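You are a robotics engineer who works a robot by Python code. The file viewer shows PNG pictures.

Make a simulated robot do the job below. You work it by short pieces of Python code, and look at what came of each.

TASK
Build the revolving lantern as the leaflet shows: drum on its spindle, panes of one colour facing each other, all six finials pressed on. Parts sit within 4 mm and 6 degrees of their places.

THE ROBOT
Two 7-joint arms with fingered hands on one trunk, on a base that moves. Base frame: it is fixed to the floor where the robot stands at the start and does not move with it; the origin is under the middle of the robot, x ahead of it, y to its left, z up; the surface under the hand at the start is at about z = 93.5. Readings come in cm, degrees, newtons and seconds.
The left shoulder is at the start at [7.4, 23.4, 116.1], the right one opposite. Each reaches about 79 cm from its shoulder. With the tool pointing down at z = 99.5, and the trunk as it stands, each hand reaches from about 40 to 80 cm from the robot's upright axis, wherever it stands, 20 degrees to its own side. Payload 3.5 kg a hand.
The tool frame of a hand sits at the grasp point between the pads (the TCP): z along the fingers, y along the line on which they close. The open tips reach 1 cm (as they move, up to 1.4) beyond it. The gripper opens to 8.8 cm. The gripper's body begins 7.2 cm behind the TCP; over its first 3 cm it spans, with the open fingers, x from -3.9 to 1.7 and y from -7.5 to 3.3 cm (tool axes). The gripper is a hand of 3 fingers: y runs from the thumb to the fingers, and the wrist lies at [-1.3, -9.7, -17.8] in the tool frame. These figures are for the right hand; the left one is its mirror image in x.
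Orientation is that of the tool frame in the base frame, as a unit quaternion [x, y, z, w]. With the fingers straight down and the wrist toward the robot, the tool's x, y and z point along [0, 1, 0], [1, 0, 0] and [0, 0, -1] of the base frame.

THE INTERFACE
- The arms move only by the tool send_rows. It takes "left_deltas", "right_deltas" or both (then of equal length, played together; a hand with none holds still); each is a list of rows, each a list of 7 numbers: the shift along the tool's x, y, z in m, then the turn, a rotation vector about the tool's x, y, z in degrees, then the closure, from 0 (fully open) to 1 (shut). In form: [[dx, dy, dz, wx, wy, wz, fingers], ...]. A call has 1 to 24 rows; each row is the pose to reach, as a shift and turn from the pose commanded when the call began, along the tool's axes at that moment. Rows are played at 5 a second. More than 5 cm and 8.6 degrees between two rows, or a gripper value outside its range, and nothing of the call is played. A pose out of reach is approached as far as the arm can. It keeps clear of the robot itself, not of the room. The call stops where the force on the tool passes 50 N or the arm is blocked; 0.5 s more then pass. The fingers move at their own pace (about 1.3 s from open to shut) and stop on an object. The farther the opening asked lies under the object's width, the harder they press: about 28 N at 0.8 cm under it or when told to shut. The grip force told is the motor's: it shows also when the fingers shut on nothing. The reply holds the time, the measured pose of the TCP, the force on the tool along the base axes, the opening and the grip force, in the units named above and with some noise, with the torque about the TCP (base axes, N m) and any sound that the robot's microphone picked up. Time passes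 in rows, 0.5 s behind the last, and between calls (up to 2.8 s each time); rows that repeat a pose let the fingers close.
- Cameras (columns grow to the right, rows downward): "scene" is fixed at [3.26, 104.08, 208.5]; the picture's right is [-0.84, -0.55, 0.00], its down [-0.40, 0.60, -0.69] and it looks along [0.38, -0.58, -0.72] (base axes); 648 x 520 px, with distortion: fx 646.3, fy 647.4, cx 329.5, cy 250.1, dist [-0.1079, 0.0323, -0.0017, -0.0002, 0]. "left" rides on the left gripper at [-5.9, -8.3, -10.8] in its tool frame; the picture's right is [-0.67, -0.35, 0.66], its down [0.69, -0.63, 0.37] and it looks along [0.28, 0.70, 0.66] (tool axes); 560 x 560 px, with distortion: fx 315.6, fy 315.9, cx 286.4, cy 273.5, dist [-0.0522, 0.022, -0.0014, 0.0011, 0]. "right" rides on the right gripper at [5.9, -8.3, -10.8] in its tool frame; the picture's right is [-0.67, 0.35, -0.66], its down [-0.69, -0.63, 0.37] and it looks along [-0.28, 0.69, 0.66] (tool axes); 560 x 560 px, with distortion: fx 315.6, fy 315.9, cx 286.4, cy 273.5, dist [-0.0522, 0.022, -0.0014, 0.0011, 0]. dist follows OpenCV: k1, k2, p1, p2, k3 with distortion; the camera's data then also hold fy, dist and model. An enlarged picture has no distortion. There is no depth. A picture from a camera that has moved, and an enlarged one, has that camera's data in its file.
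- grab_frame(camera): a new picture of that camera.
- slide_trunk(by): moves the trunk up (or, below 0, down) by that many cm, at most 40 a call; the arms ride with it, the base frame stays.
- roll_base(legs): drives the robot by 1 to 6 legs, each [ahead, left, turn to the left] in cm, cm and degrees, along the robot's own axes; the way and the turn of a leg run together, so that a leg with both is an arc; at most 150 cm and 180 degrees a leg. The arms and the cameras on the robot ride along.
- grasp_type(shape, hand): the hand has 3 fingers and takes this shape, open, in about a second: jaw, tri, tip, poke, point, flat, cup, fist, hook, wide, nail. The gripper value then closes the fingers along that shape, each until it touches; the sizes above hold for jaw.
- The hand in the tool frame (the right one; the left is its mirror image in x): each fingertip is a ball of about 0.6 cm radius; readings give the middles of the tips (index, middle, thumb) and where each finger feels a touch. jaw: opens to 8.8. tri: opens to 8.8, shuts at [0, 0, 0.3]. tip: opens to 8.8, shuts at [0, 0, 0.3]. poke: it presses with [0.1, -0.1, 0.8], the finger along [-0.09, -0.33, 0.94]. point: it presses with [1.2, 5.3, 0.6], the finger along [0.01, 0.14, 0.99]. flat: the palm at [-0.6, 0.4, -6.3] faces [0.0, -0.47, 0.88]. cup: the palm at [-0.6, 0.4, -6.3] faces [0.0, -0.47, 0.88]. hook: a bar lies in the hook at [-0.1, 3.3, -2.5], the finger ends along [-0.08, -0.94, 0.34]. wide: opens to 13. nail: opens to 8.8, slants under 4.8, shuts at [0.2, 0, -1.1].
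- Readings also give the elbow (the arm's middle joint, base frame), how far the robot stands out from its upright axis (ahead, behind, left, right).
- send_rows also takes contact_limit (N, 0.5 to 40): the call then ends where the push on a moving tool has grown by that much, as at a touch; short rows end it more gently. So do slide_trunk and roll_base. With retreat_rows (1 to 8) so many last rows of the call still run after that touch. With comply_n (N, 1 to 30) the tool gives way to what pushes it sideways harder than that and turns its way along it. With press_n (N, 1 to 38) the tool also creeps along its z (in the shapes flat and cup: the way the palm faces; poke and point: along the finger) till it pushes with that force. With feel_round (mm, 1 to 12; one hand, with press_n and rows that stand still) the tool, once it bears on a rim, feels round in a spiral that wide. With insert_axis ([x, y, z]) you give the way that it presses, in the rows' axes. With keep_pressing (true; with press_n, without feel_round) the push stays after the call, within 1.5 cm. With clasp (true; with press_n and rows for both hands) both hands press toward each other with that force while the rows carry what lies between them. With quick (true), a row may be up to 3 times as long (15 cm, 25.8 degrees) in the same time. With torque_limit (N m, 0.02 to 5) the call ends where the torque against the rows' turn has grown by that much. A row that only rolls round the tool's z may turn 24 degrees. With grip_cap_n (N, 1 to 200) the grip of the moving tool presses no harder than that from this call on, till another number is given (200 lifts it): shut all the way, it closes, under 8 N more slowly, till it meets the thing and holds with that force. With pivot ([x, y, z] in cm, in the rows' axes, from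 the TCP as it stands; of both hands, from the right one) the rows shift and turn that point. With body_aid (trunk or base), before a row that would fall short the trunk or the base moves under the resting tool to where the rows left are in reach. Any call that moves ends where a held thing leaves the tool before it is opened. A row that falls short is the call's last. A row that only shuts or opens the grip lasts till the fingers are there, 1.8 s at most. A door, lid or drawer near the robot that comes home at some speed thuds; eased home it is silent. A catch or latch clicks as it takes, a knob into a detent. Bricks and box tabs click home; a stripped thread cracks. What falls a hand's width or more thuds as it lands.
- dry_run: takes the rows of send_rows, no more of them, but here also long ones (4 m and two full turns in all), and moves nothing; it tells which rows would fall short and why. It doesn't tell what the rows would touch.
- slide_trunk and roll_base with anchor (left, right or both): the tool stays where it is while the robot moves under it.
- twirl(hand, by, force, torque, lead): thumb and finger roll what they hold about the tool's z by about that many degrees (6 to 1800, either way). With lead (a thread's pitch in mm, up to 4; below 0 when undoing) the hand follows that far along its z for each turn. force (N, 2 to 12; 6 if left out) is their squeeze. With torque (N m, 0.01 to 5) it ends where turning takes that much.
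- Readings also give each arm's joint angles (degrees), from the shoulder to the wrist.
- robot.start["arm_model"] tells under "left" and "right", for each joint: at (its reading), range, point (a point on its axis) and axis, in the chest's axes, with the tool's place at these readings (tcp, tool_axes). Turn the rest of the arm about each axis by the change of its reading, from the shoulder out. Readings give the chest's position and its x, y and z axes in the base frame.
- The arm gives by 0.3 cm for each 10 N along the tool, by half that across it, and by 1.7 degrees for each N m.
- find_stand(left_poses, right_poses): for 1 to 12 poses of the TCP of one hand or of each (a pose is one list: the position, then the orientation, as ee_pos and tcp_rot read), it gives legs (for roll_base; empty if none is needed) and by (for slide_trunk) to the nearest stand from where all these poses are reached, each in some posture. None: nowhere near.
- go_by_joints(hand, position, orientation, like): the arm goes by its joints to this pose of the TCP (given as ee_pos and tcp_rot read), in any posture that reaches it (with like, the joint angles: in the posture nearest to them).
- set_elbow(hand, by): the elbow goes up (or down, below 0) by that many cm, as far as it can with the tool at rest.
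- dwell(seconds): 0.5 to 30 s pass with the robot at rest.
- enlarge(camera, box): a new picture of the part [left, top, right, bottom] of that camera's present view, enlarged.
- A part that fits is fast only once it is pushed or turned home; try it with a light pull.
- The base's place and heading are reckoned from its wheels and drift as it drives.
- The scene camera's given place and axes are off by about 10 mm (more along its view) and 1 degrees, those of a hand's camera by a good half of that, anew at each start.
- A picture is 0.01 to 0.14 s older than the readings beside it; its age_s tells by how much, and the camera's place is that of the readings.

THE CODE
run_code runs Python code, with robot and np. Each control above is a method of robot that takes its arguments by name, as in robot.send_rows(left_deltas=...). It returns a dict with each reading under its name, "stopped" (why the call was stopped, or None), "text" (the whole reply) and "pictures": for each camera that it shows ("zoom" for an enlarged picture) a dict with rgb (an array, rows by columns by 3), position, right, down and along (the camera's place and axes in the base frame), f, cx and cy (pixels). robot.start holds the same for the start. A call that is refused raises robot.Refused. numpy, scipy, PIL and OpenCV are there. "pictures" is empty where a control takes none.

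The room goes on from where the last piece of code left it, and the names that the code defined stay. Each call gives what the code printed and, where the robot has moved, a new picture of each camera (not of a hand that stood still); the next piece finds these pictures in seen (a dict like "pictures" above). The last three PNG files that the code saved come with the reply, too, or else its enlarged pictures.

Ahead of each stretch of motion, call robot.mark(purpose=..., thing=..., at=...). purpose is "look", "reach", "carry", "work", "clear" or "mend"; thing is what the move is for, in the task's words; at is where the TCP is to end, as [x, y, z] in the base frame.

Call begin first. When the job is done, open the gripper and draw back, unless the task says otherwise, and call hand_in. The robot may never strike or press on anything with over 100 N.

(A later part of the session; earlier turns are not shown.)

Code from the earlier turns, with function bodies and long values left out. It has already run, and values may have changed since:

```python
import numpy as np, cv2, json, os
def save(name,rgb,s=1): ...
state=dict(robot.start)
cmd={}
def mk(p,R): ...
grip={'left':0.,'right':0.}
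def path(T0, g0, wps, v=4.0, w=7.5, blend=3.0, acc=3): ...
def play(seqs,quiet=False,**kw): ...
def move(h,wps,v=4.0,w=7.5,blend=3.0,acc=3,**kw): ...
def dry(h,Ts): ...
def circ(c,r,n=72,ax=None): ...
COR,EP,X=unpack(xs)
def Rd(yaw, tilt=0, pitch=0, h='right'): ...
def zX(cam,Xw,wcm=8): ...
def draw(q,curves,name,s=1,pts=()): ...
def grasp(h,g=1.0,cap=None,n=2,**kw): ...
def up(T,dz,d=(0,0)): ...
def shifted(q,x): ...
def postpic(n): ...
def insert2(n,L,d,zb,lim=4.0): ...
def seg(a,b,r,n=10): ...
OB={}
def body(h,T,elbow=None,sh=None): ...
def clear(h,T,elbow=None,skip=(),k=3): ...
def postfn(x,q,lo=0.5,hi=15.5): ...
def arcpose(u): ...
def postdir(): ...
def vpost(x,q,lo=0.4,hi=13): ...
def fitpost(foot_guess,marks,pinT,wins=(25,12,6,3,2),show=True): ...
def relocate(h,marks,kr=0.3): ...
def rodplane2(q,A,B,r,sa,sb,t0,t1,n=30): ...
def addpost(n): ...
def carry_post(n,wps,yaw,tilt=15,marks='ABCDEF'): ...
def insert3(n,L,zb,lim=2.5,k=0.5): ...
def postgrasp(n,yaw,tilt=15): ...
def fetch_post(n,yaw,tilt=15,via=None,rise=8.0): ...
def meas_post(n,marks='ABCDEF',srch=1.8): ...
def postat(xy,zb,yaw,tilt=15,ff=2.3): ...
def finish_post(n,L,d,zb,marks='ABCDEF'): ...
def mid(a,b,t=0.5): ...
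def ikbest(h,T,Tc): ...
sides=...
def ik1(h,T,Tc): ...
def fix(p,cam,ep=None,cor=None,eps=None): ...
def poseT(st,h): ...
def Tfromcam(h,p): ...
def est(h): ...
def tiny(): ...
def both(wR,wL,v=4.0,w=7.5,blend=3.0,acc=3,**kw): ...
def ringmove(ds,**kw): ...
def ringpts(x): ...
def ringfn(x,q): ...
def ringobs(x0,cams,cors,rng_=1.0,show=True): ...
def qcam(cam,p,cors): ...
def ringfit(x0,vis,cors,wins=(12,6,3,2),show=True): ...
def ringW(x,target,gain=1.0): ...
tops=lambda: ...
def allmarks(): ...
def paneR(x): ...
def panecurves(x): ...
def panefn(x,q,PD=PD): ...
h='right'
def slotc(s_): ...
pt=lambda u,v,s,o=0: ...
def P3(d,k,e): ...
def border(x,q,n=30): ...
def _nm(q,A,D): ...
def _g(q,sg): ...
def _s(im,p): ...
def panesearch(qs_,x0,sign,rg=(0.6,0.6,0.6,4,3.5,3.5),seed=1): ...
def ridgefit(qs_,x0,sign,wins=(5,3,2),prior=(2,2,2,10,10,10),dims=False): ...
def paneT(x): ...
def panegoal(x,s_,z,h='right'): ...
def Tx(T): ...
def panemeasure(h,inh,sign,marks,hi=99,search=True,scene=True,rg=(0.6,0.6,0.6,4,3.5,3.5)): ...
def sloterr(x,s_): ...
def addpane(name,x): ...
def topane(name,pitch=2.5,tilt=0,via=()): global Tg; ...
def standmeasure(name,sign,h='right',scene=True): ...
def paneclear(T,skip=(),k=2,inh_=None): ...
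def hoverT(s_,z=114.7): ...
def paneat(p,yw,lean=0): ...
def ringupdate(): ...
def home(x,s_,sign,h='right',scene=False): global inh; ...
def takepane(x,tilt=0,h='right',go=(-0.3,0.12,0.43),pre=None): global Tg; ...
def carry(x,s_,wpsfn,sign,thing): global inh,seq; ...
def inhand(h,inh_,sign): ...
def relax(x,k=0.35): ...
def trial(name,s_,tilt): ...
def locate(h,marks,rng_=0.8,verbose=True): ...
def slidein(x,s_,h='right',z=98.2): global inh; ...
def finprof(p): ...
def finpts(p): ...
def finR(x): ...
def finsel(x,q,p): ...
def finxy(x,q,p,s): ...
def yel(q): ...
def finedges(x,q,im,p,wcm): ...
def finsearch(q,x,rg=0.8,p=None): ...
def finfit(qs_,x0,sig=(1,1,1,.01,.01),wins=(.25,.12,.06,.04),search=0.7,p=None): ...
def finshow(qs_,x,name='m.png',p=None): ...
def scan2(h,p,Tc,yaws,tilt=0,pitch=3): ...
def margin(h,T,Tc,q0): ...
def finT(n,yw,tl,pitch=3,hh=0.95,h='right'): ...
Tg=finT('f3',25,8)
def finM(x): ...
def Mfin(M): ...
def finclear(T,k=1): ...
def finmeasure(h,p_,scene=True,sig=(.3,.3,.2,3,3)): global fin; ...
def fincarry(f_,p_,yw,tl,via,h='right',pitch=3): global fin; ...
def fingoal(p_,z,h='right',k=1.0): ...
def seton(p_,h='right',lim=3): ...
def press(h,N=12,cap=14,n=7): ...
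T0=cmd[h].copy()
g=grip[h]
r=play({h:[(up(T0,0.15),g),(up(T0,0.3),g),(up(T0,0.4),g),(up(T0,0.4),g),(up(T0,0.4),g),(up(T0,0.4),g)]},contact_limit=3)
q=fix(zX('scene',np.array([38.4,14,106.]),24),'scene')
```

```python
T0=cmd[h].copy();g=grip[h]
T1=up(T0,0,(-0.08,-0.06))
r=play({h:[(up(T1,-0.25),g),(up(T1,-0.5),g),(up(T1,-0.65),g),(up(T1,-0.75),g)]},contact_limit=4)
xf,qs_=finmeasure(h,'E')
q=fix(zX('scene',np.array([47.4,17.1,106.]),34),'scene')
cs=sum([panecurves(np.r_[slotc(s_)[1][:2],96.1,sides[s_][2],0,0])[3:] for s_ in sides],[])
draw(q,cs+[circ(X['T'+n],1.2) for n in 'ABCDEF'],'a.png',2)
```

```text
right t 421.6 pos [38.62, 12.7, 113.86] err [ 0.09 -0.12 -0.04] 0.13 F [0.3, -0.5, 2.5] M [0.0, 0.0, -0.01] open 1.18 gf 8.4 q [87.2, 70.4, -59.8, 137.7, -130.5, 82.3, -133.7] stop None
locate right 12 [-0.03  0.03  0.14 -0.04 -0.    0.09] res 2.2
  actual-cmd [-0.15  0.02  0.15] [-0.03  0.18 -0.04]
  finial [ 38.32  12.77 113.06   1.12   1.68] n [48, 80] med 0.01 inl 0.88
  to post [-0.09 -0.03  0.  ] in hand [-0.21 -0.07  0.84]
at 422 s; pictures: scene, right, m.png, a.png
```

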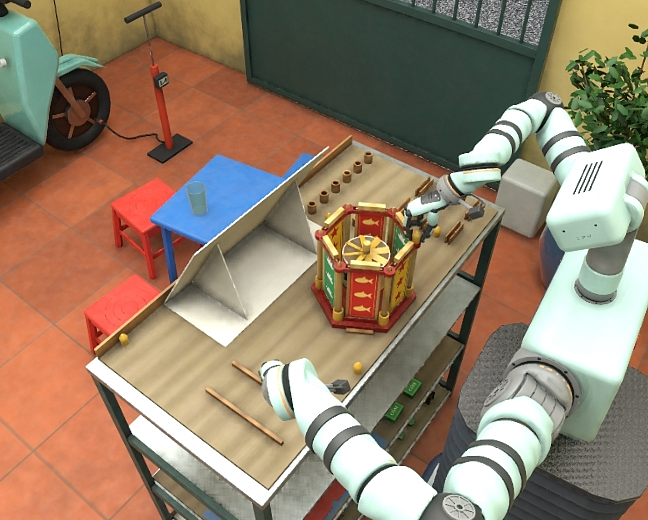

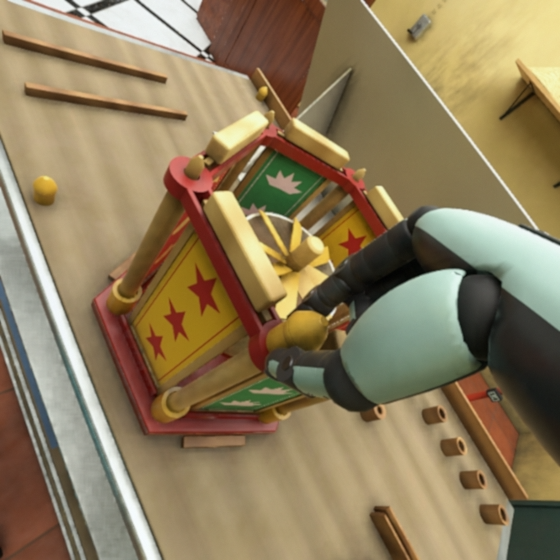

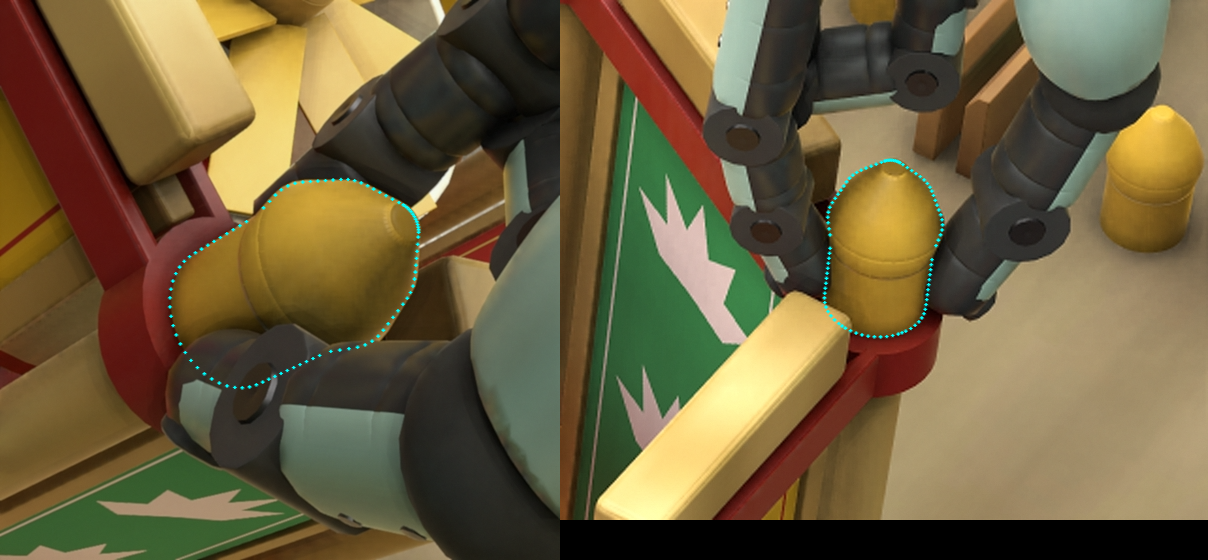

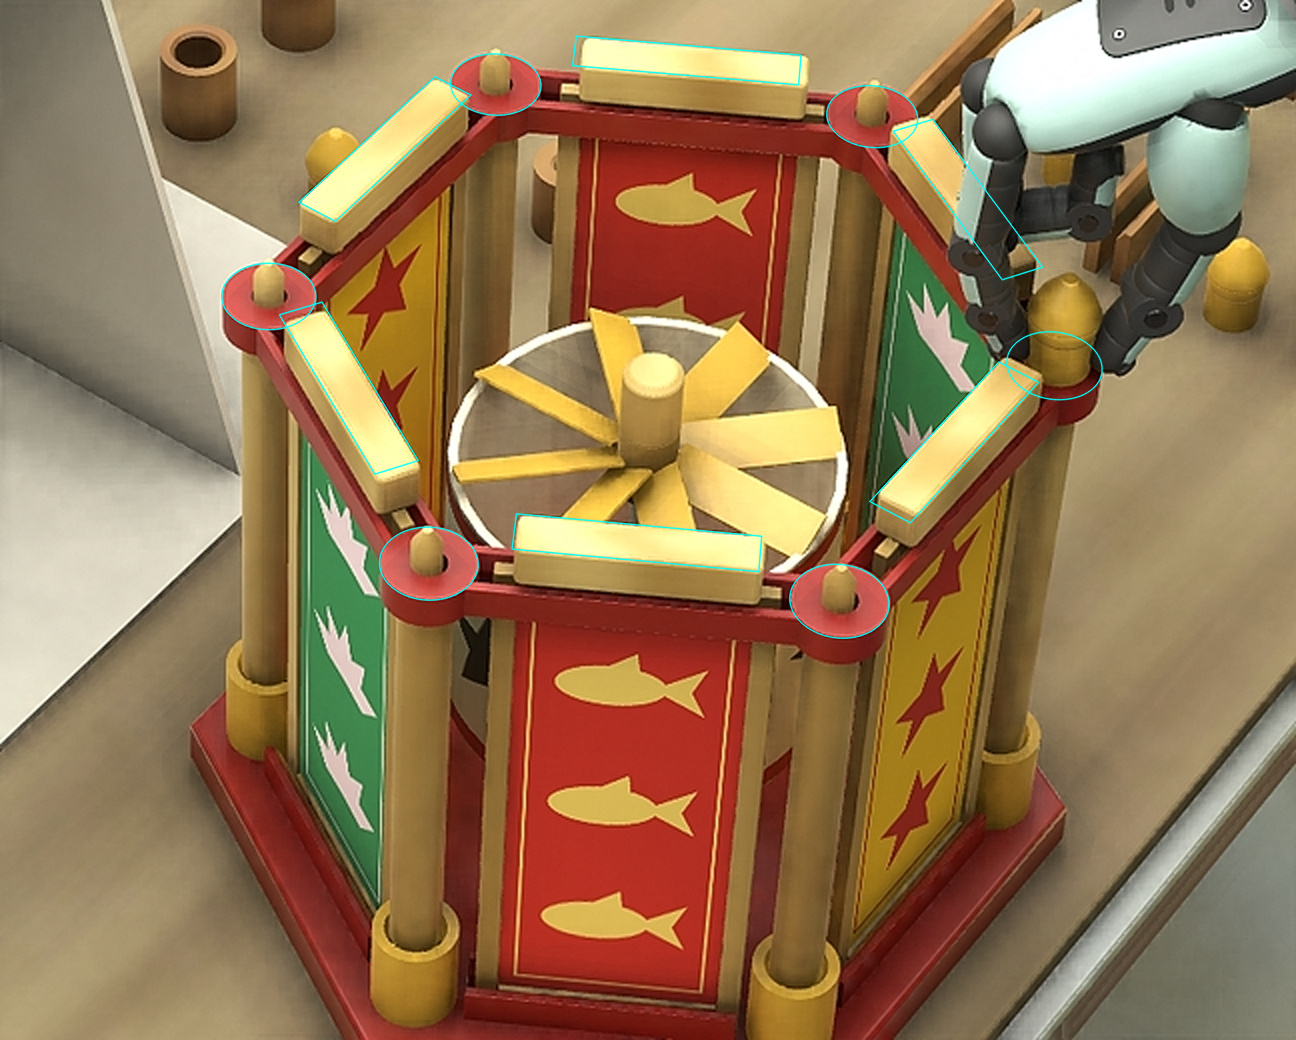

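```python
def addfin(p_): OB['fin'+p_]=np.array([np.r_[X['T'+p_][:2],113.05+z,r_] for z,r_ in((0.7,.85),(1.8,.92),(2.6,.45))])
def fingerclear(h,T,g,skip=()):
    w=4.4*(1-g)+0.6;P_=np.array([[0,s*(w+a),z] for s in(-1,1) for a,z in((0,.3),(.5,-1),(1.0,-2.5),(1.3,-4))]+[[-0.7*(1 if h=='right' else -1),-.3,-4]])@T[:3,:3].T+T[:3,3]
    return min((round(float((np.linalg.norm(P_[:,None]-o[None,:,:3],axis=-1)-0.75-o[None,:,3]).min()),1),n) for n,o in OB.items() if n not in skip)
def tofin(f_,yw,tl,via,h='right',rel=True,hov=3.2):
    global Tg
    Tg=finT(f_,yw,tl,h=h);T0=cmd[h].copy()
    pre=[(T0,0.78),(T0,0.72),(T0,0.70)] if rel else []
    seq=pre+path(T0,0.70,([(up(T0,5.5),0.66)] if rel else [])+[(mk(p,Rd(y_,tl,3,h)),0.62) for p,y_ in via]+[(up(Tg,hov+3),0.62),(up(Tg,hov),0.62)],v=4,w=7,blend=3)
    c1=[clear(h,T,k=1)[0] for T,g in seq];c2=[fingerclear(h,T,g) for T,g in seq[len(pre)+3:]];print(len(seq),min(c1),min(c2))
    d=dry(h,[T for T,g in seq[len(pre):]][:24]).split('\n')[0];print(d)
    if min(c1)[0]>1.2 and min(c2)[0]>0.6 and d.startswith('every'):
        robot.mark(purpose='reach',thing='finial',at=Tg[:3,3].round(1).tolist())
        r=play({h:seq});return r
def finlook(f_,h='right'):
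    cx_=relocate(h,allmarks());qf=shifted(fix(zX(h,X[f_]-[0,0,1.5],5),h),cx_)
    xf=finfit([qf],np.r_[X[f_][:2],94.5,0,0],sig=(1,1,.1,.01,.01));finshow([qf],xf);print('  moved',xf[:2]-X[f_][:2]);return xf
addfin('E')
r=tofin('f2',14,8,[([58,-3,119],18),([64.5,-0.5,106],14)])
if r and not r['stopped']: xf=finlook('f2')
```

```text
19 (2.5, 'knuckle', 'card') (3.0, 'card')
every row is in reach
right t 427.4 pos [66.98, 0.89, 98.68] err [ 0.2  -0.35 -0.31] 0.32 F [0.7, -0.6, 0.2] M [0.01, 0.0, -0.01] open 3.28 gf 0.2 q [87.2, 52.2, -94.9, 67.0, -93.6, 35.2, -164.6] stop None
locate right 3 [-0.07  0.21  0.12 -0.02 -0.    0.01] res 0.2
  actual-cmd [ 0.07 -0.09 -0.28] [ 0.32  0.   -0.07]
  finial [66.87  1.2  94.5  -0.    0.  ] n [28] med 0.003 inl 0.96
  moved [ 0.04 -0.02]
at 427 s; pictures: scene, right, m.png
```

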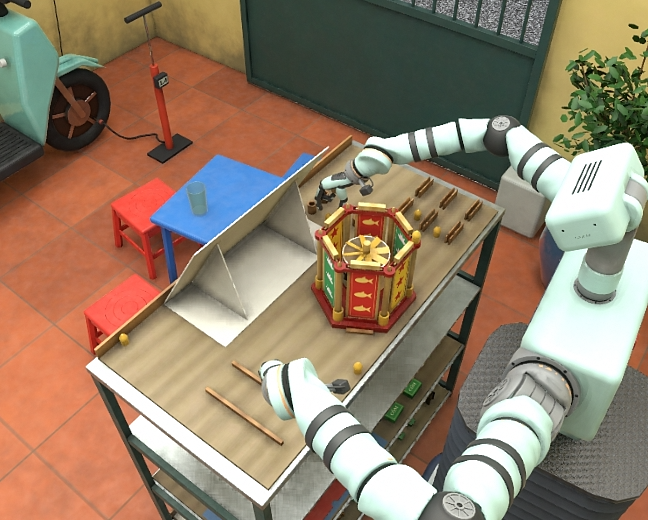

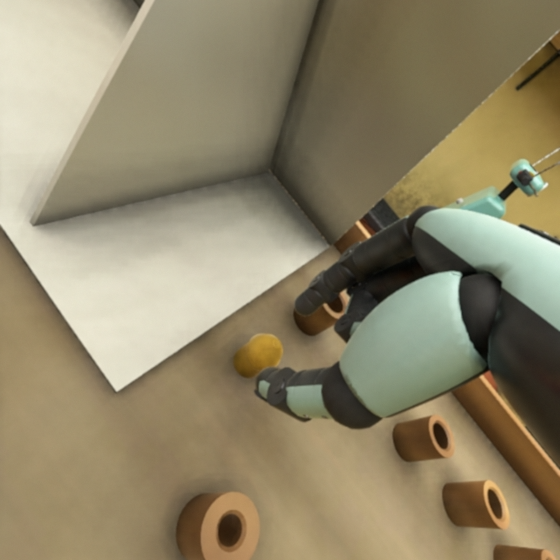

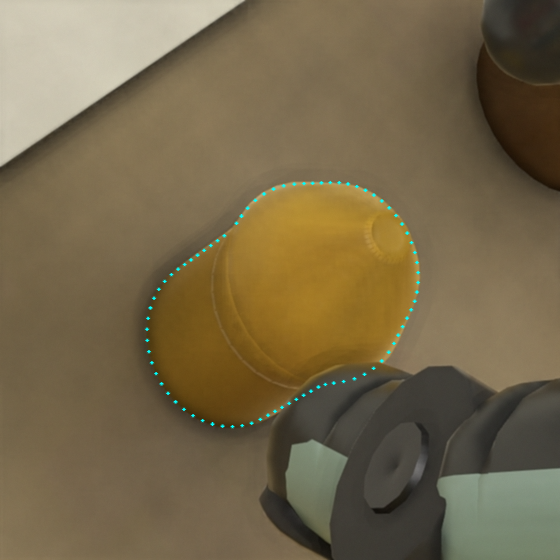

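```python
def takefin(f_,yw,tl,xf,h='right'):
    global Tg
    X[f_][:2]=xf[:2];Tg=finT(f_,yw,tl,h=h);Tg[2,3]+=0.5*(xf[2]-94.5)
    r=move(h,[(up(Tg,2.0),0.64),(Tg,0.68)],v=1.2,blend=0.5,acc=2,contact_limit=3)
    if r['stopped']: return False
    r=grasp(h,0.95,cap=7,n=2);ft=np.array(state[h+'_fingertips'])
    return state[h+'_grip_force']>5.5 and 2.3<ft[0,1]-ft[2,1]<3.0 and abs(ft[0,0]-ft[2,0])<0.4
ok=takefin('f2',14,8,xf);print(ok)
if ok:
    r=fincarry('f2','B',25.6,8,[([63.5,-1,107],14),([57.5,1,118.5],18)])
    if r and not r['stopped']: ringupdate();xf,qs_=finmeasure(h,'B')
```

```text
right t 429.6 pos [66.94, 1.11, 95.86] err [ 0.12 -0.11  0.07] 0.16 F [-0.1, 0.3, -0.1] M [0.03, -0.01, 0.0] open 2.81 gf 0.1 q [84.6, 49.9, -95.3, 64.8, -94.8, 32.5, -163.3] stop None
right t 430.9 pos [66.93, 1.12, 95.86] err [ 0.11 -0.1   0.07] 0.16 F [0.8, -1.3, 0.4] M [0.0, 0.02, 0.0] open 1.6 gf 7.1 q [84.6, 49.8, -95.3, 64.9, -94.8, 32.5, -163.3] stop None
[[0.04, 1.1, 0.28], [-0.68, -0.28, -4.6], [0.01, -1.41, 0.16]] ['right_touch: [[-0.05, 0.71, 0.33], -, [0.01, -0.92, 0.17]]']
True
16 hand (3.0, 'knuckle', 'card') finial [9.5, 8.4, 7.6, 7.7, 7.8, 7.4, 7.0, 6.7, 6.8, 5.5, 3.0, 2.1, 1.8, 1.6, 0.9, -0.1]
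every row is in reach
right t 434.5 pos [56.81, 21.34, 116.24] err [ 0.43 -0.08 -0.  ] 0.23 F [0.4, 0.0, 0.0] M [0.02, -0.02, 0.0] open 1.6 gf 6.7 q [113.2, 46.5, -93.8, 88.1, -101.7, 53.3, -145.6] stop None
[[0.04, 1.1, 0.28], [-0.65, -0.2, -4.92], [0.01, -1.41, 0.16]]
  ring moved [-0.01 -0.  ] 0.05 n 6 res 0.01 centre [47.42 17.11]
locate right 6 [-0.08  0.09  0.2   0.02  0.04  0.08] res 1.8
  actual-cmd [ 0.23  0.09 -0.08] [ 0.09  0.17 -0.07]
  finial [ 56.62  21.36 114.79   1.5    1.02] n [40, 72] med 0.01 inl 0.83
  to post [ 0.2  -0.08  1.75] in hand [-0.39 -0.07  1.2 ]
at 434 s; pictures: scene, right, m.png
```

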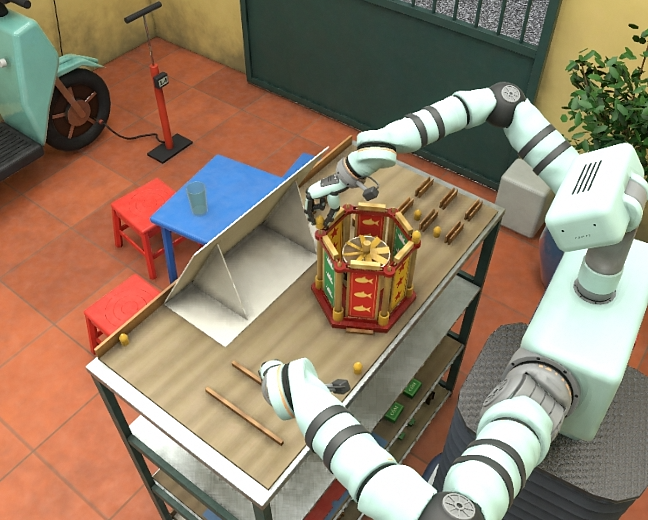

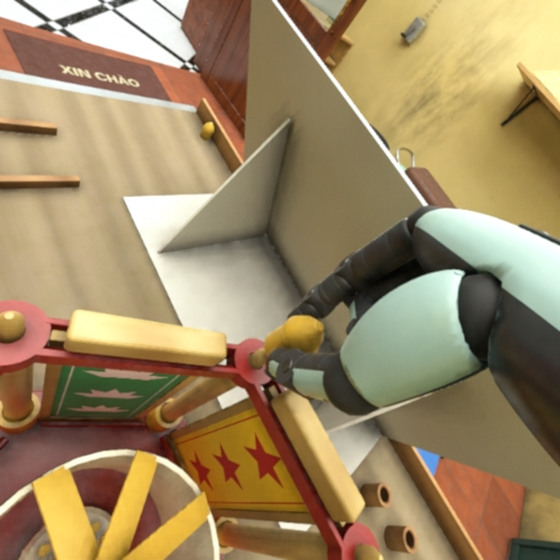

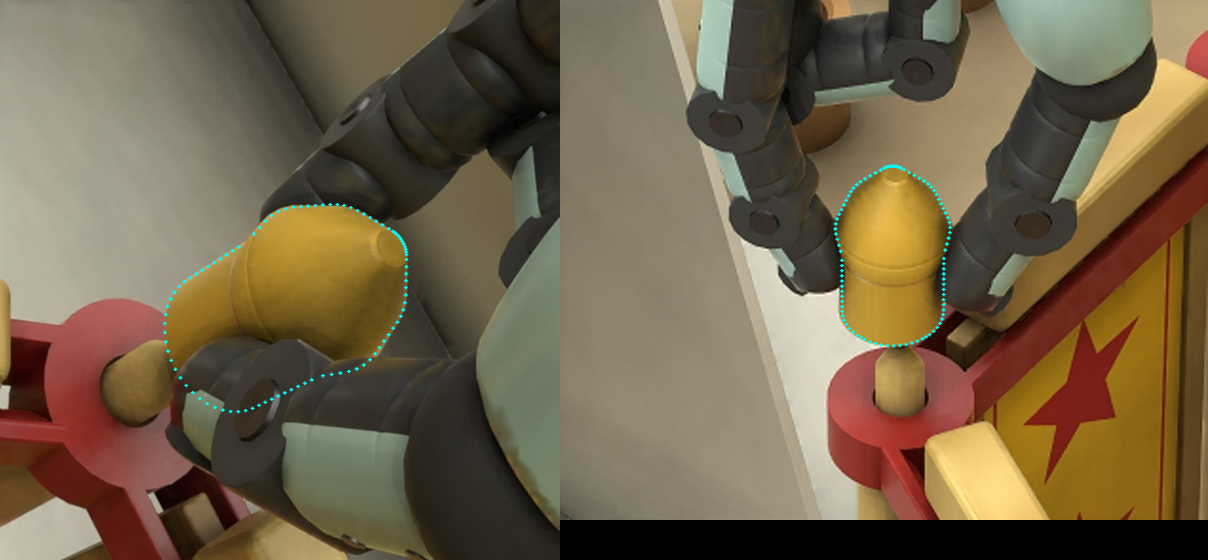

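```python
robot.mark(purpose='work',thing='finial',at=[56.4,21.4,114.2])
r=seton('B')
xf,qs_=finmeasure(h,'B')
if xf[2]<113.45 and np.linalg.norm(xf[:2]-X['TB'][:2])<0.3:
    r=press(h,12,13);xf,qs_=finmeasure(h,'B')
```

```text
right t 436.8 pos [56.36, 21.72, 114.43] err [-0.04  0.11  0.11] 0.25 F [-0.6, 0.4, 0.6] M [0.01, 0.01, -0.01] open 1.57 gf 6.5 q [112.9, 46.0, -95.3, 90.5, -105.7, 52.2, -141.4] stop None
[[0.04, 1.1, 0.28], [-0.65, -0.2, -4.92], [-0.03, -1.3, 0.18]] []
locate right 5 [ 0.09 -0.    0.23  0.03  0.37  0.  ] res 5.5
  actual-cmd [-0.07  0.04  0.15] [-0.26 -0.01 -0.02]
  finial [ 56.13  21.59 113.06   1.1    0.25] n [7, 72] med 0.008 inl 0.89
  to post [-0.3   0.15  0.02] in hand [-0.21 -0.23  1.26]
at 437 s; pictures: scene, right, m.png
```

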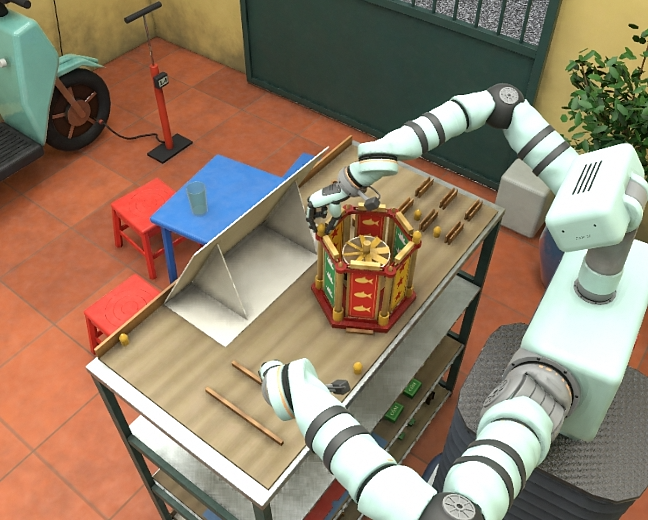

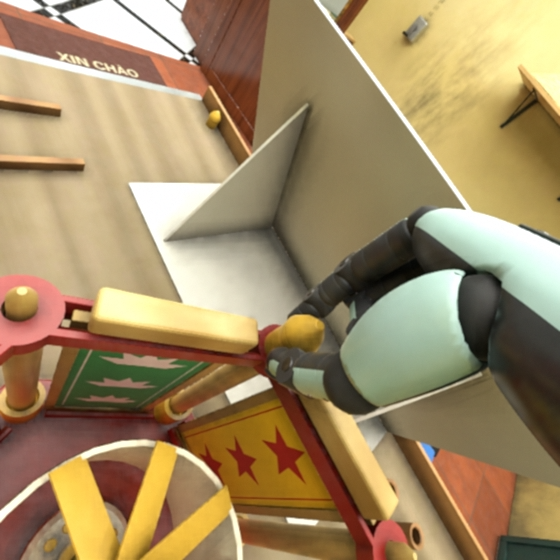

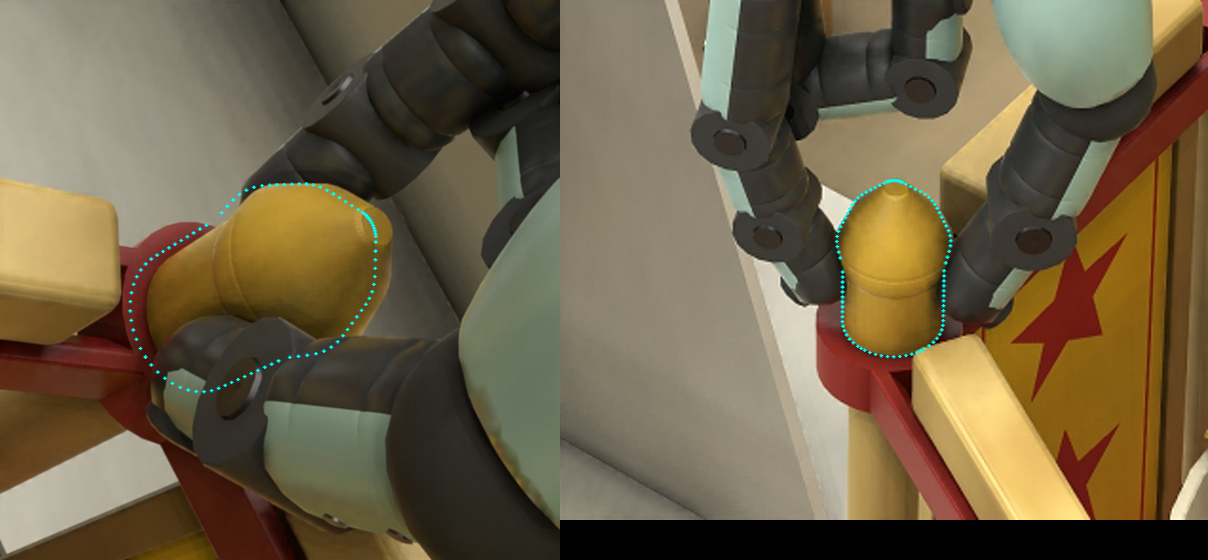

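```python
T_keep={n:X['T'+n].copy() for n in 'ABCDEF'}
ringupdate();print({n:(X['T'+n]-T_keep[n])[:2].round(2) for n in 'B'})
def press(h,N=12,cap=13,n=7,d=(0,0)):
    ax=(cmd[h][:3,:3].T@[0,0,-1.]).round(4).tolist();z0=cmd[h][2,3]
    r=play({h:[(up(cmd[h],0,d),grip[h])]*n},press_n=N,insert_axis=ax,grip_cap_n=cap)
    print('dz',round(cmd[h][2,3]-z0,2),state[h+'_fingertips'],[l for l in r['text'].split('\n') if any(k in l for k in('sound',h+'_mean','press','touch'))]);return r
r=press(h,12,13,d=(0.2,-0.1))
ringupdate();xf,qs_=finmeasure(h,'B')
```

```text
ring moved [-0.15  0.01] 0.48 n 5 res 0.01 centre [47.26 17.12]
{'B': array([-0.19,  0.08])}
right t 438.6 pos [56.47, 21.42, 113.84] err [0. 0. 0.] 0.0 F [0.1, 0.0, 9.2] M [-0.01, -0.02, -0.01] open 1.46 gf 12.6 q [112.1, 45.9, -95.5, 90.3, -106.3, 51.4, -141.0] stop None
dz -0.63 [[0.12, 1.2, 0.26], [-0.65, -0.2, -4.92], [0.04, -1.21, 0.23]] ['right_mean force: [-0.18, -0.12, 9.57]', 'right_touch: [[0.11, 0.93, 0.38], -, [0.11, -0.83, 0.24]]']
  ring moved [ 0.13 -0.  ] -0.41 n 5 res 0.02 centre [47.39 17.12]
locate right 3 [-0.18  0.1   0.06 -0.02 -0.    0.04] res 0.1
  actual-cmd [-0.19  0.19  0.01] [ 0.08  0.12 -0.03]
  finial [ 56.35  21.55 112.97   0.83   1.58] n [41, 69] med 0.014 inl 0.82
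  to post [-0.04  0.09 -0.07] in hand [-0.25  0.05  0.73]
at 439 s; pictures: scene, right, m.png
```

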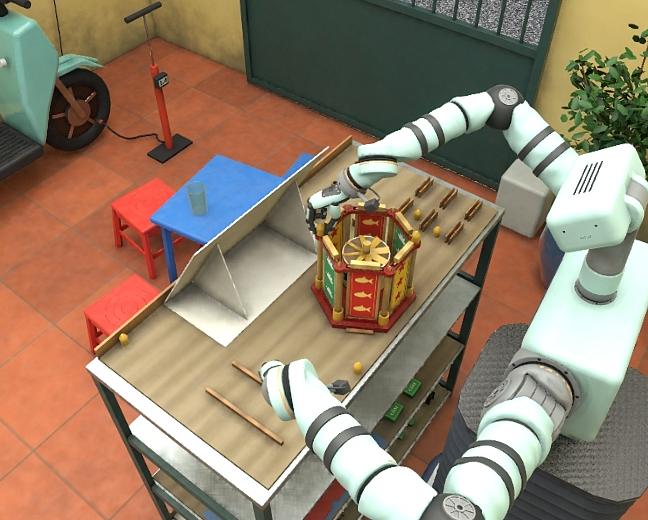

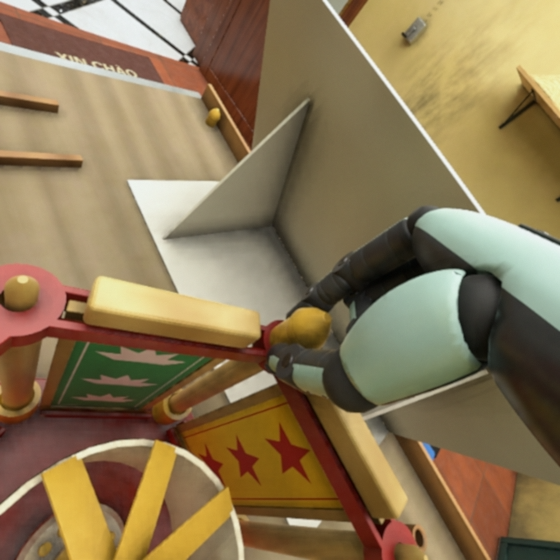

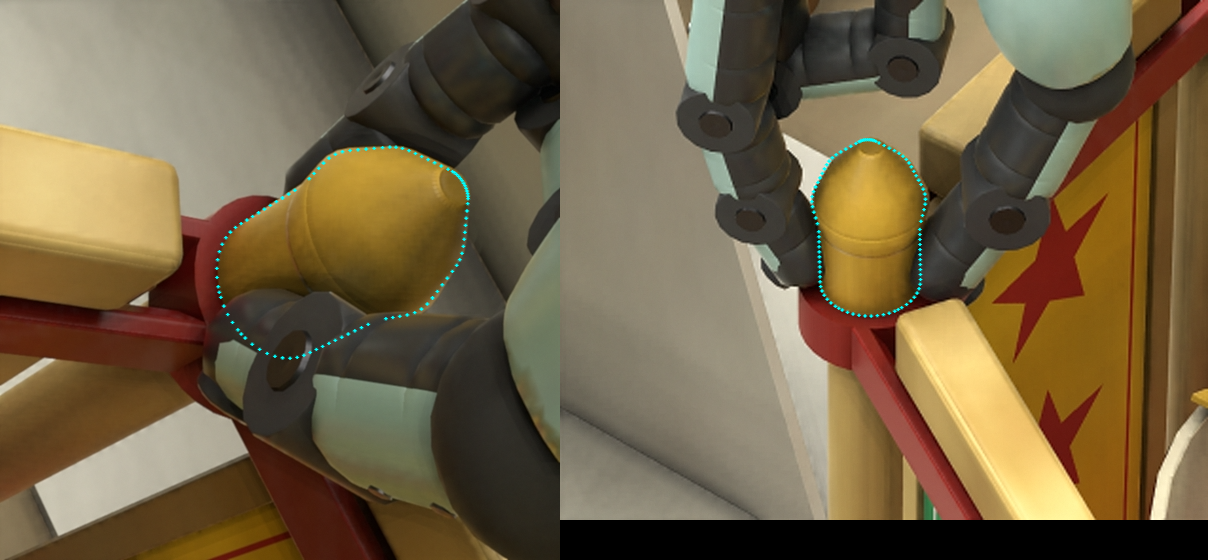

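```python
def pull(h,p_,dz=0.78):
    c=X['T'+p_]+[0,0,0.3];qa_=fix(zX('scene',c,9),'scene')
    T0=cmd[h].copy();g=grip[h]
    r=play({h:[(up(T0,dz*k),g) for k in(.3,.6,.8,1,1,1,1)]},grip_cap_n=8)
    print(state[h+'_fingertips'],[l for l in r['text'].split('\n') if any(k in l for k in('sound',h+'_mean'))])
    qb_=fix(zX('scene',c,9),'scene');cs=[circ(X['T'+p_],1.2),circ(X['T'+p_]-[0,0,1.0],1.2),circ(X['T'+p_]+[0,0,1.85],0.92)]
    save('a.png',np.hstack([draw(qa_,cs,None,1.3),draw(qb_,cs,None,1.3)]))
    return r
r=pull(h,'B')
```

```text
right t 440.1 pos [56.5, 21.56, 114.12] err [ 0.22 -0.05 -0.51] 0.22 F [-0.1, 0.3, -1.2] M [-0.01, 0.0, 0.03] open 1.55 gf 8.2 q [112.5, 45.9, -95.4, 90.1, -105.7, 52.0, -141.6] stop None
[[0.04, 1.2, 0.31], [-0.65, -0.2, -4.92], [-0.02, -1.32, 0.07]] ['right_mean force: [-0.33, -0.04, -0.54]']
at 440 s; pictures: scene, right, a.png
```

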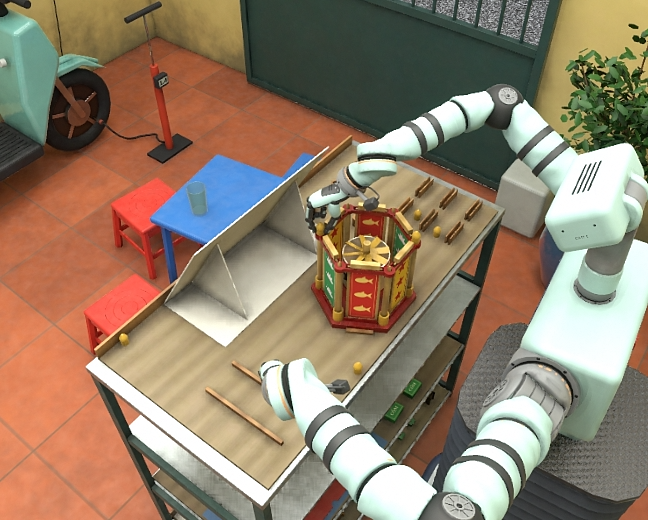

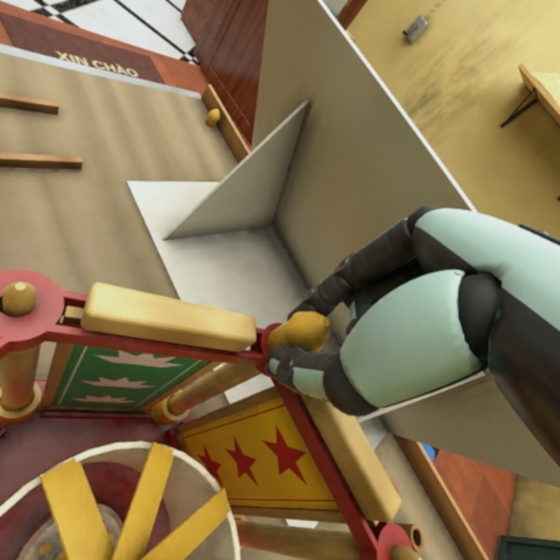

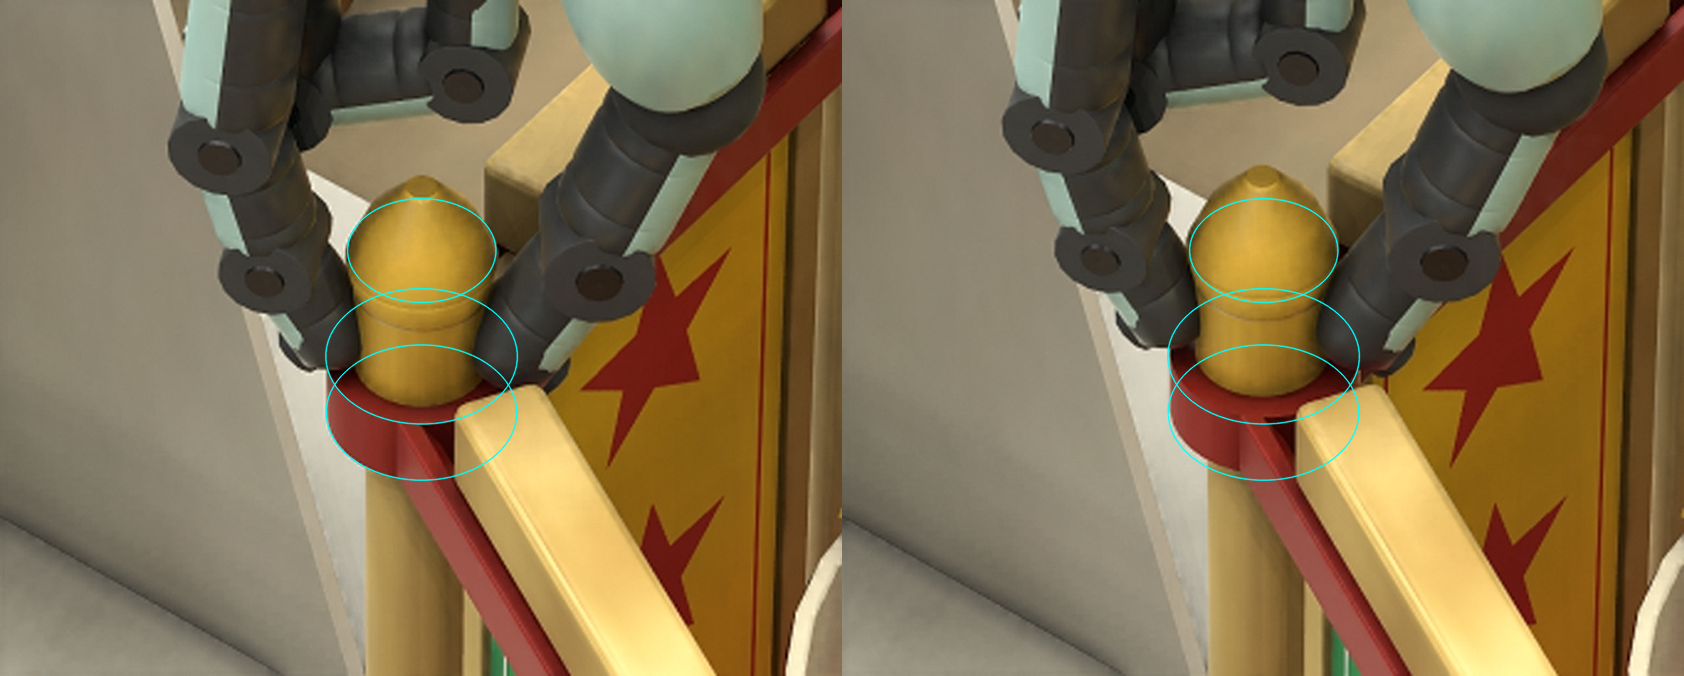

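```python
def setback(h,dz=0.4):
    cmd[h]=poseT(state,h);T0=cmd[h].copy();g=grip[h]
    r=play({h:[(up(T0,-dz*k),g) for k in(.5,1)]},contact_limit=4);return r
r=setback(h)
q=fix(zX('scene',X['f5']-[0,0,1.5],7),'scene');x5=finfit([q],np.r_[X['f5'][:2],94.5,0,0],sig=(1,1,.01,.01,.01));X['f5'][:2]=x5[:2]
addfin('B')
for n,c in (('hY1',(52.68,-12.84)),('hG1',(45.23,-12.31)),('hR1',(37.66,-11.6)),('hR2',(44.42,-22.76)),('hG2',(51.9,-23.33))):
    OB[n]=np.array([[c[0]+0.077*a,c[1]+a,z,0.8] for a in np.linspace(-3.3,3.3,9) for z in (95.2,96,96.8)])
print(fingerclear(h,finT('f5',-85,6),0.62),fingerclear(h,finT('f6',-85,6),0.62))
r=tofin('f5',-85,6,[([52,-9,119.5],-70)])
if r and not r['stopped']: xf=finlook('f5')
```

```text
right t 440.8 pos [56.48, 21.55, 113.98] err [-0.02 -0.01  0.26] 0.0 F [0.5, 0.0, 2.9] M [0.02, -0.01, -0.01] open 1.58 gf 8.1 q [112.3, 45.8, -95.5, 90.4, -106.2, 51.7, -141.0] stop None
  finial [ 48.36 -12.2   94.5    0.     0.  ] n [86] med 0.01 inl 0.88
(1.1, 'hG1') (2.0, 'hG1')
26 (2.8, 'knuckle', 'finB') (1.8, 'hG1')
every row is in reach
right t 447.6 pos [48.47, -12.37, 98.85] err [-0.07 -0.24 -0.14] 0.11 F [-0.4, -1.0, 0.3] M [-0.04, 0.0, 0.01] open 3.38 gf 0.0 q [107.9, 62.6, -123.1, 107.7, -135.2, 98.0, -56.2] stop None
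no marks
  actual-cmd [-0.13  0.01 -0.05] [ 0.02 -0.03  0.11]
  finial [ 48.  -12.   94.5  -0.   -0. ] n [46] med 0.004 inl 0.98
  moved [-0.36  0.2 ]
at 448 s; pictures: scene, right, m.png
```

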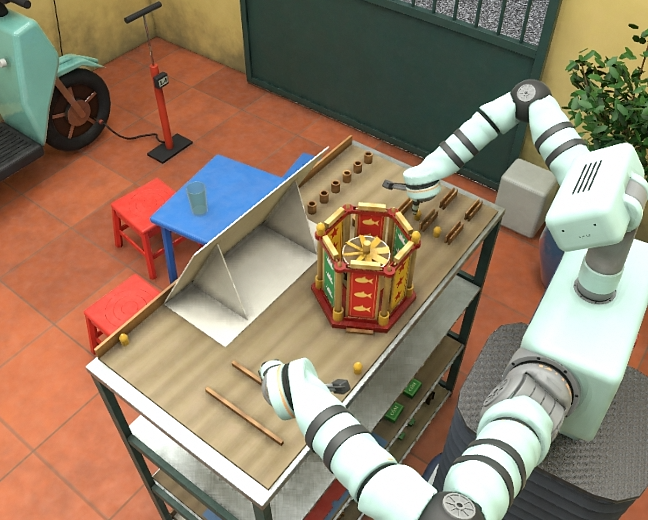

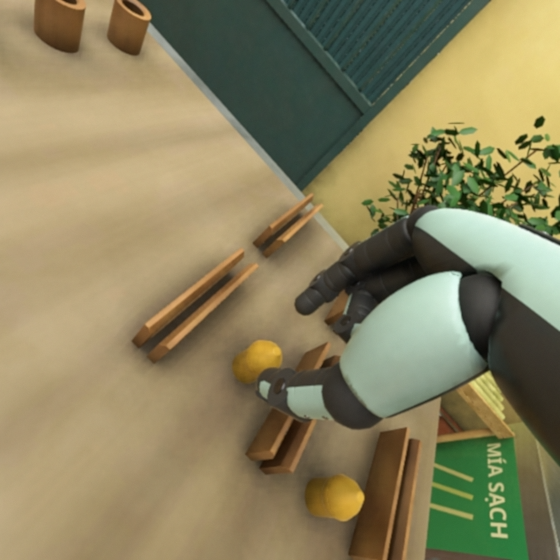

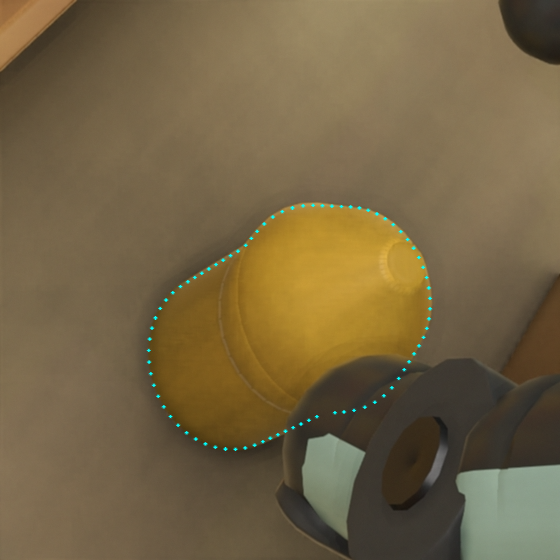

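```python
qf=fix(zX(h,X['f5']-[0,0,1.5],5),h)
xf=finfit([qf],xf,sig=(3,3,1.0,.01,.01),search=0,wins=(.1,.05,.04))
def takefin(f_,yw,tl,xf,h='right',kz=0.7):
    global Tg
    X[f_][:2]=xf[:2];Tg=finT(f_,yw,tl,h=h);Tg[2,3]+=kz*(xf[2]-94.5)
    r=move(h,[(up(Tg,2.0),0.64),(Tg,0.68)],v=1.2,blend=0.5,acc=2,contact_limit=3)
    if r['stopped']: return False
    r=grasp(h,0.95,cap=7,n=2);ft=np.array(state[h+'_fingertips'])
    return state[h+'_grip_force']>5.5 and 2.3<ft[0,1]-ft[2,1]<3.0 and abs(ft[0,0]-ft[2,0])<0.4
if abs(xf[2]-94.5)<0.4:
    ok=takefin('f5',-85,6,xf);print(ok)
    if ok:
        r=fincarry('f5','A',-34.4,6,[([51,-6,118],-65)])
        if r and not r['stopped']: ringupdate();xf,qs_=finmeasure(h,'A')
```

```text
finial [ 48.  -12.   94.5  -0.   -0. ] n [47] med 0.004 inl 0.98
right t 449.3 pos [48.36, -12.14, 95.91] err [ 0.18 -0.21  0.12] 0.45 F [0.6, -0.6, 1.1] M [-0.04, -0.02, -0.01] open 2.85 gf 0.1 q [103.7, 60.3, -122.8, 106.2, -136.5, 96.3, -52.5] stop None
right t 450.7 pos [48.35, -12.14, 95.93] err [ 0.17 -0.21  0.14] 0.45 F [0.3, 0.0, -1.2] M [-0.01, 0.0, 0.02] open 1.17 gf 7.1 q [103.7, 60.3, -122.8, 106.3, -136.5, 96.3, -52.5] stop None
[[0.08, 1.18, 0.37], [-0.65, -0.33, -4.61], [0.0, -1.38, 0.17]] ['right_touch: [[0.12, 0.72, 0.4], -, [0.11, -1.0, 0.35]]']
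True
15 hand (3.6, 'thumbbase', 'hG1') finial [1.0, 1.2, 3.6, 6.5, 9.4, 12.3, 13.2, 12.4, 10.5, 8.2, 5.9, 3.7, 2.0, 0.9, -0.1]
every row is in reach
right t 454.1 pos [55.74, 11.57, 116.22] err [ 0.04 -0.02 -0.02] 0.32 F [0.7, 0.5, 0.2] M [0.01, 0.0, -0.01] open 1.17 gf 6.9 q [125.8, 45.4, -108.1, 95.6, -122.6, 89.2, -94.8] stop None
[[0.08, 1.18, 0.37], [-0.71, -0.21, -4.88], [0.0, -1.38, 0.17]]
  ring moved [0.01 0.  ] -0.12 n 6 res 0.01 centre [47.4  17.12]
locate right 6 [ 0.22  0.13  0.11 -0.09  0.14 -0.04] res 1.5
  actual-cmd [ 0.25  0.23 -0.02] [ 0.01  0.14 -0.25]
  finial [ 55.76  11.95 114.77   0.09   1.  ] n [49, 60] med 0.008 inl 0.85
  to post [0.12 0.48 1.73] in hand [-0.13 -0.2   1.29]
at 454 s; pictures: scene, right, m.png
```

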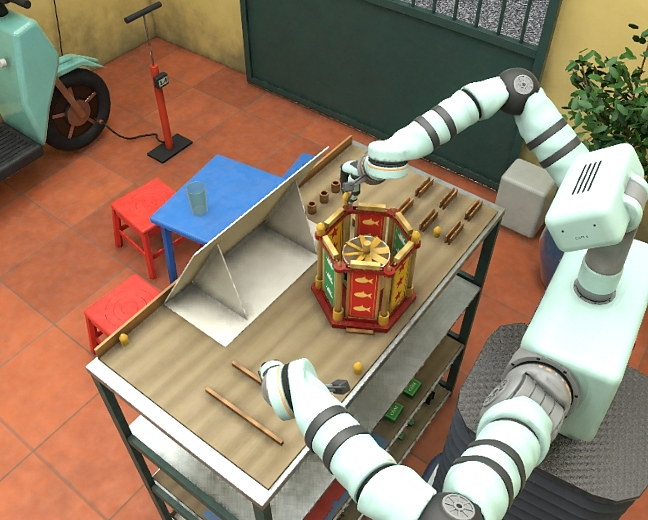

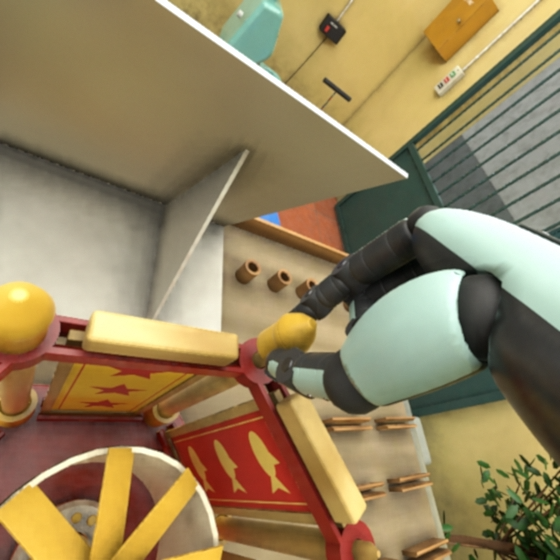

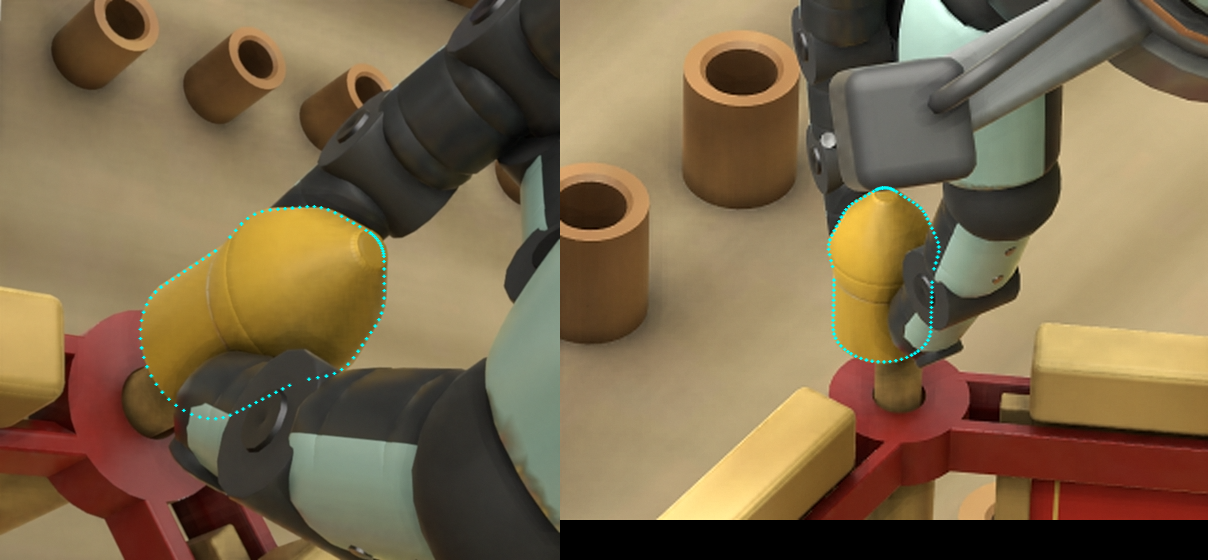

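```python
def seton(p_,h='right',lim=3,gain=0.8):
    g=grip[h];M=cmd[h]@fin;res=(M[:2,3]-X['T'+p_][:2])*(1-gain)
    Ta=up(fingoal(p_,114.5,h,0.7),0,res);Tb=up(fingoal(p_,112.95,h,0.7),0,res)
    seq=path(cmd[h],g,[(Ta,g)],v=0.3,w=1.2,acc=1)+path(Ta,g,[(Tb,g)],v=0.25,acc=1)
    r=play({h:seq},contact_limit=lim);print(state[h+'_fingertips'],[l for l in r['text'].split('\n') if 'sound' in l]);return r
RING0={n:np.r_[X[n][:2],113.05] for n in 'ABCDEF'}
def setpress(p_,h='right'):
    global xf,qs_
    robot.mark(purpose='work',thing='finial',at=[round(float(a),1) for a in X['T'+p_][:2]]+[114.0])
    r=seton(p_,h);ringupdate();xf,qs_=finmeasure(h,p_)
    if xf[2]<113.45 and np.linalg.norm(xf[:2]-X['T'+p_][:2])<0.3:
        d=np.clip(RING0[p_][:2]-xf[:2],-.2,.2)*0.8
        r=press(h,12,13,d=d);ringupdate();xf,qs_=finmeasure(h,p_);return True
    return False
done=setpress('A');print(done)
```

```text
right t 456.4 pos [55.59, 11.05, 114.45] err [-0.25 -0.39  0.06] 0.68 F [-0.1, -0.1, 2.5] M [0.03, 0.01, 0.01] open 1.08 gf 7.2 q [124.2, 46.0, -108.7, 97.8, -124.7, 87.7, -91.6] stop None
[[0.08, 1.18, 0.37], [-0.73, -0.27, -5.04], [0.15, -1.43, 0.14]] []
  ring moved [ 0. -0.] 0.01 n 5 res 0.01 centre [47.4  17.12]
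locate right 5 [ 0.06  0.12  0.07 -0.03  0.13  0.04] res 0.7
  actual-cmd [-0.06 -0.17  0.1 ] [ 0.35  0.27 -0.22]
  finial [ 55.65  11.49 113.05   1.78   1.11] n [54, 50] med 0.005 inl 0.93
  to post [0.01 0.01 0.01] in hand [-0.03 -0.21  1.31]
right t 458.2 pos [55.54, 11.2, 114.04] err [0. 0. 0.] 0.0 F [-0.7, -1.2, 10.8] M [0.02, -0.04, 0.03] open 1.04 gf 13.2 q [123.5, 45.7, -108.8, 97.8, -125.2, 87.3, -90.8] stop None
dz -0.45 [[0.07, 1.01, 0.33], [-0.7, -0.17, -4.91], [0.0, -1.27, 0.2]] ['right_mean force: [-0.04, -0.06, 8.22]', 'right_touch: [[0.07, 0.67, 0.29], -, [0.14, -0.84, 0.24]]']
  ring moved [0.05 0.02] 0.12 n 5 res 0.02 centre [47.45 17.14]
locate right 5 [ 0.14  0.   -0.01 -0.04  0.09  0.19] res 0.9
  actual-cmd [ 0.18  0.1  -0.04] [ 0.23  0.07 -0.15]
  finial [ 55.81  11.44 112.76   3.11   2.28] n [57, 40] med 0.007 inl 0.86
  to post [ 0.1  -0.07 -0.28] in hand [0.05 0.02 1.13]
True
at 458 s; pictures: scene, right, m.png
```

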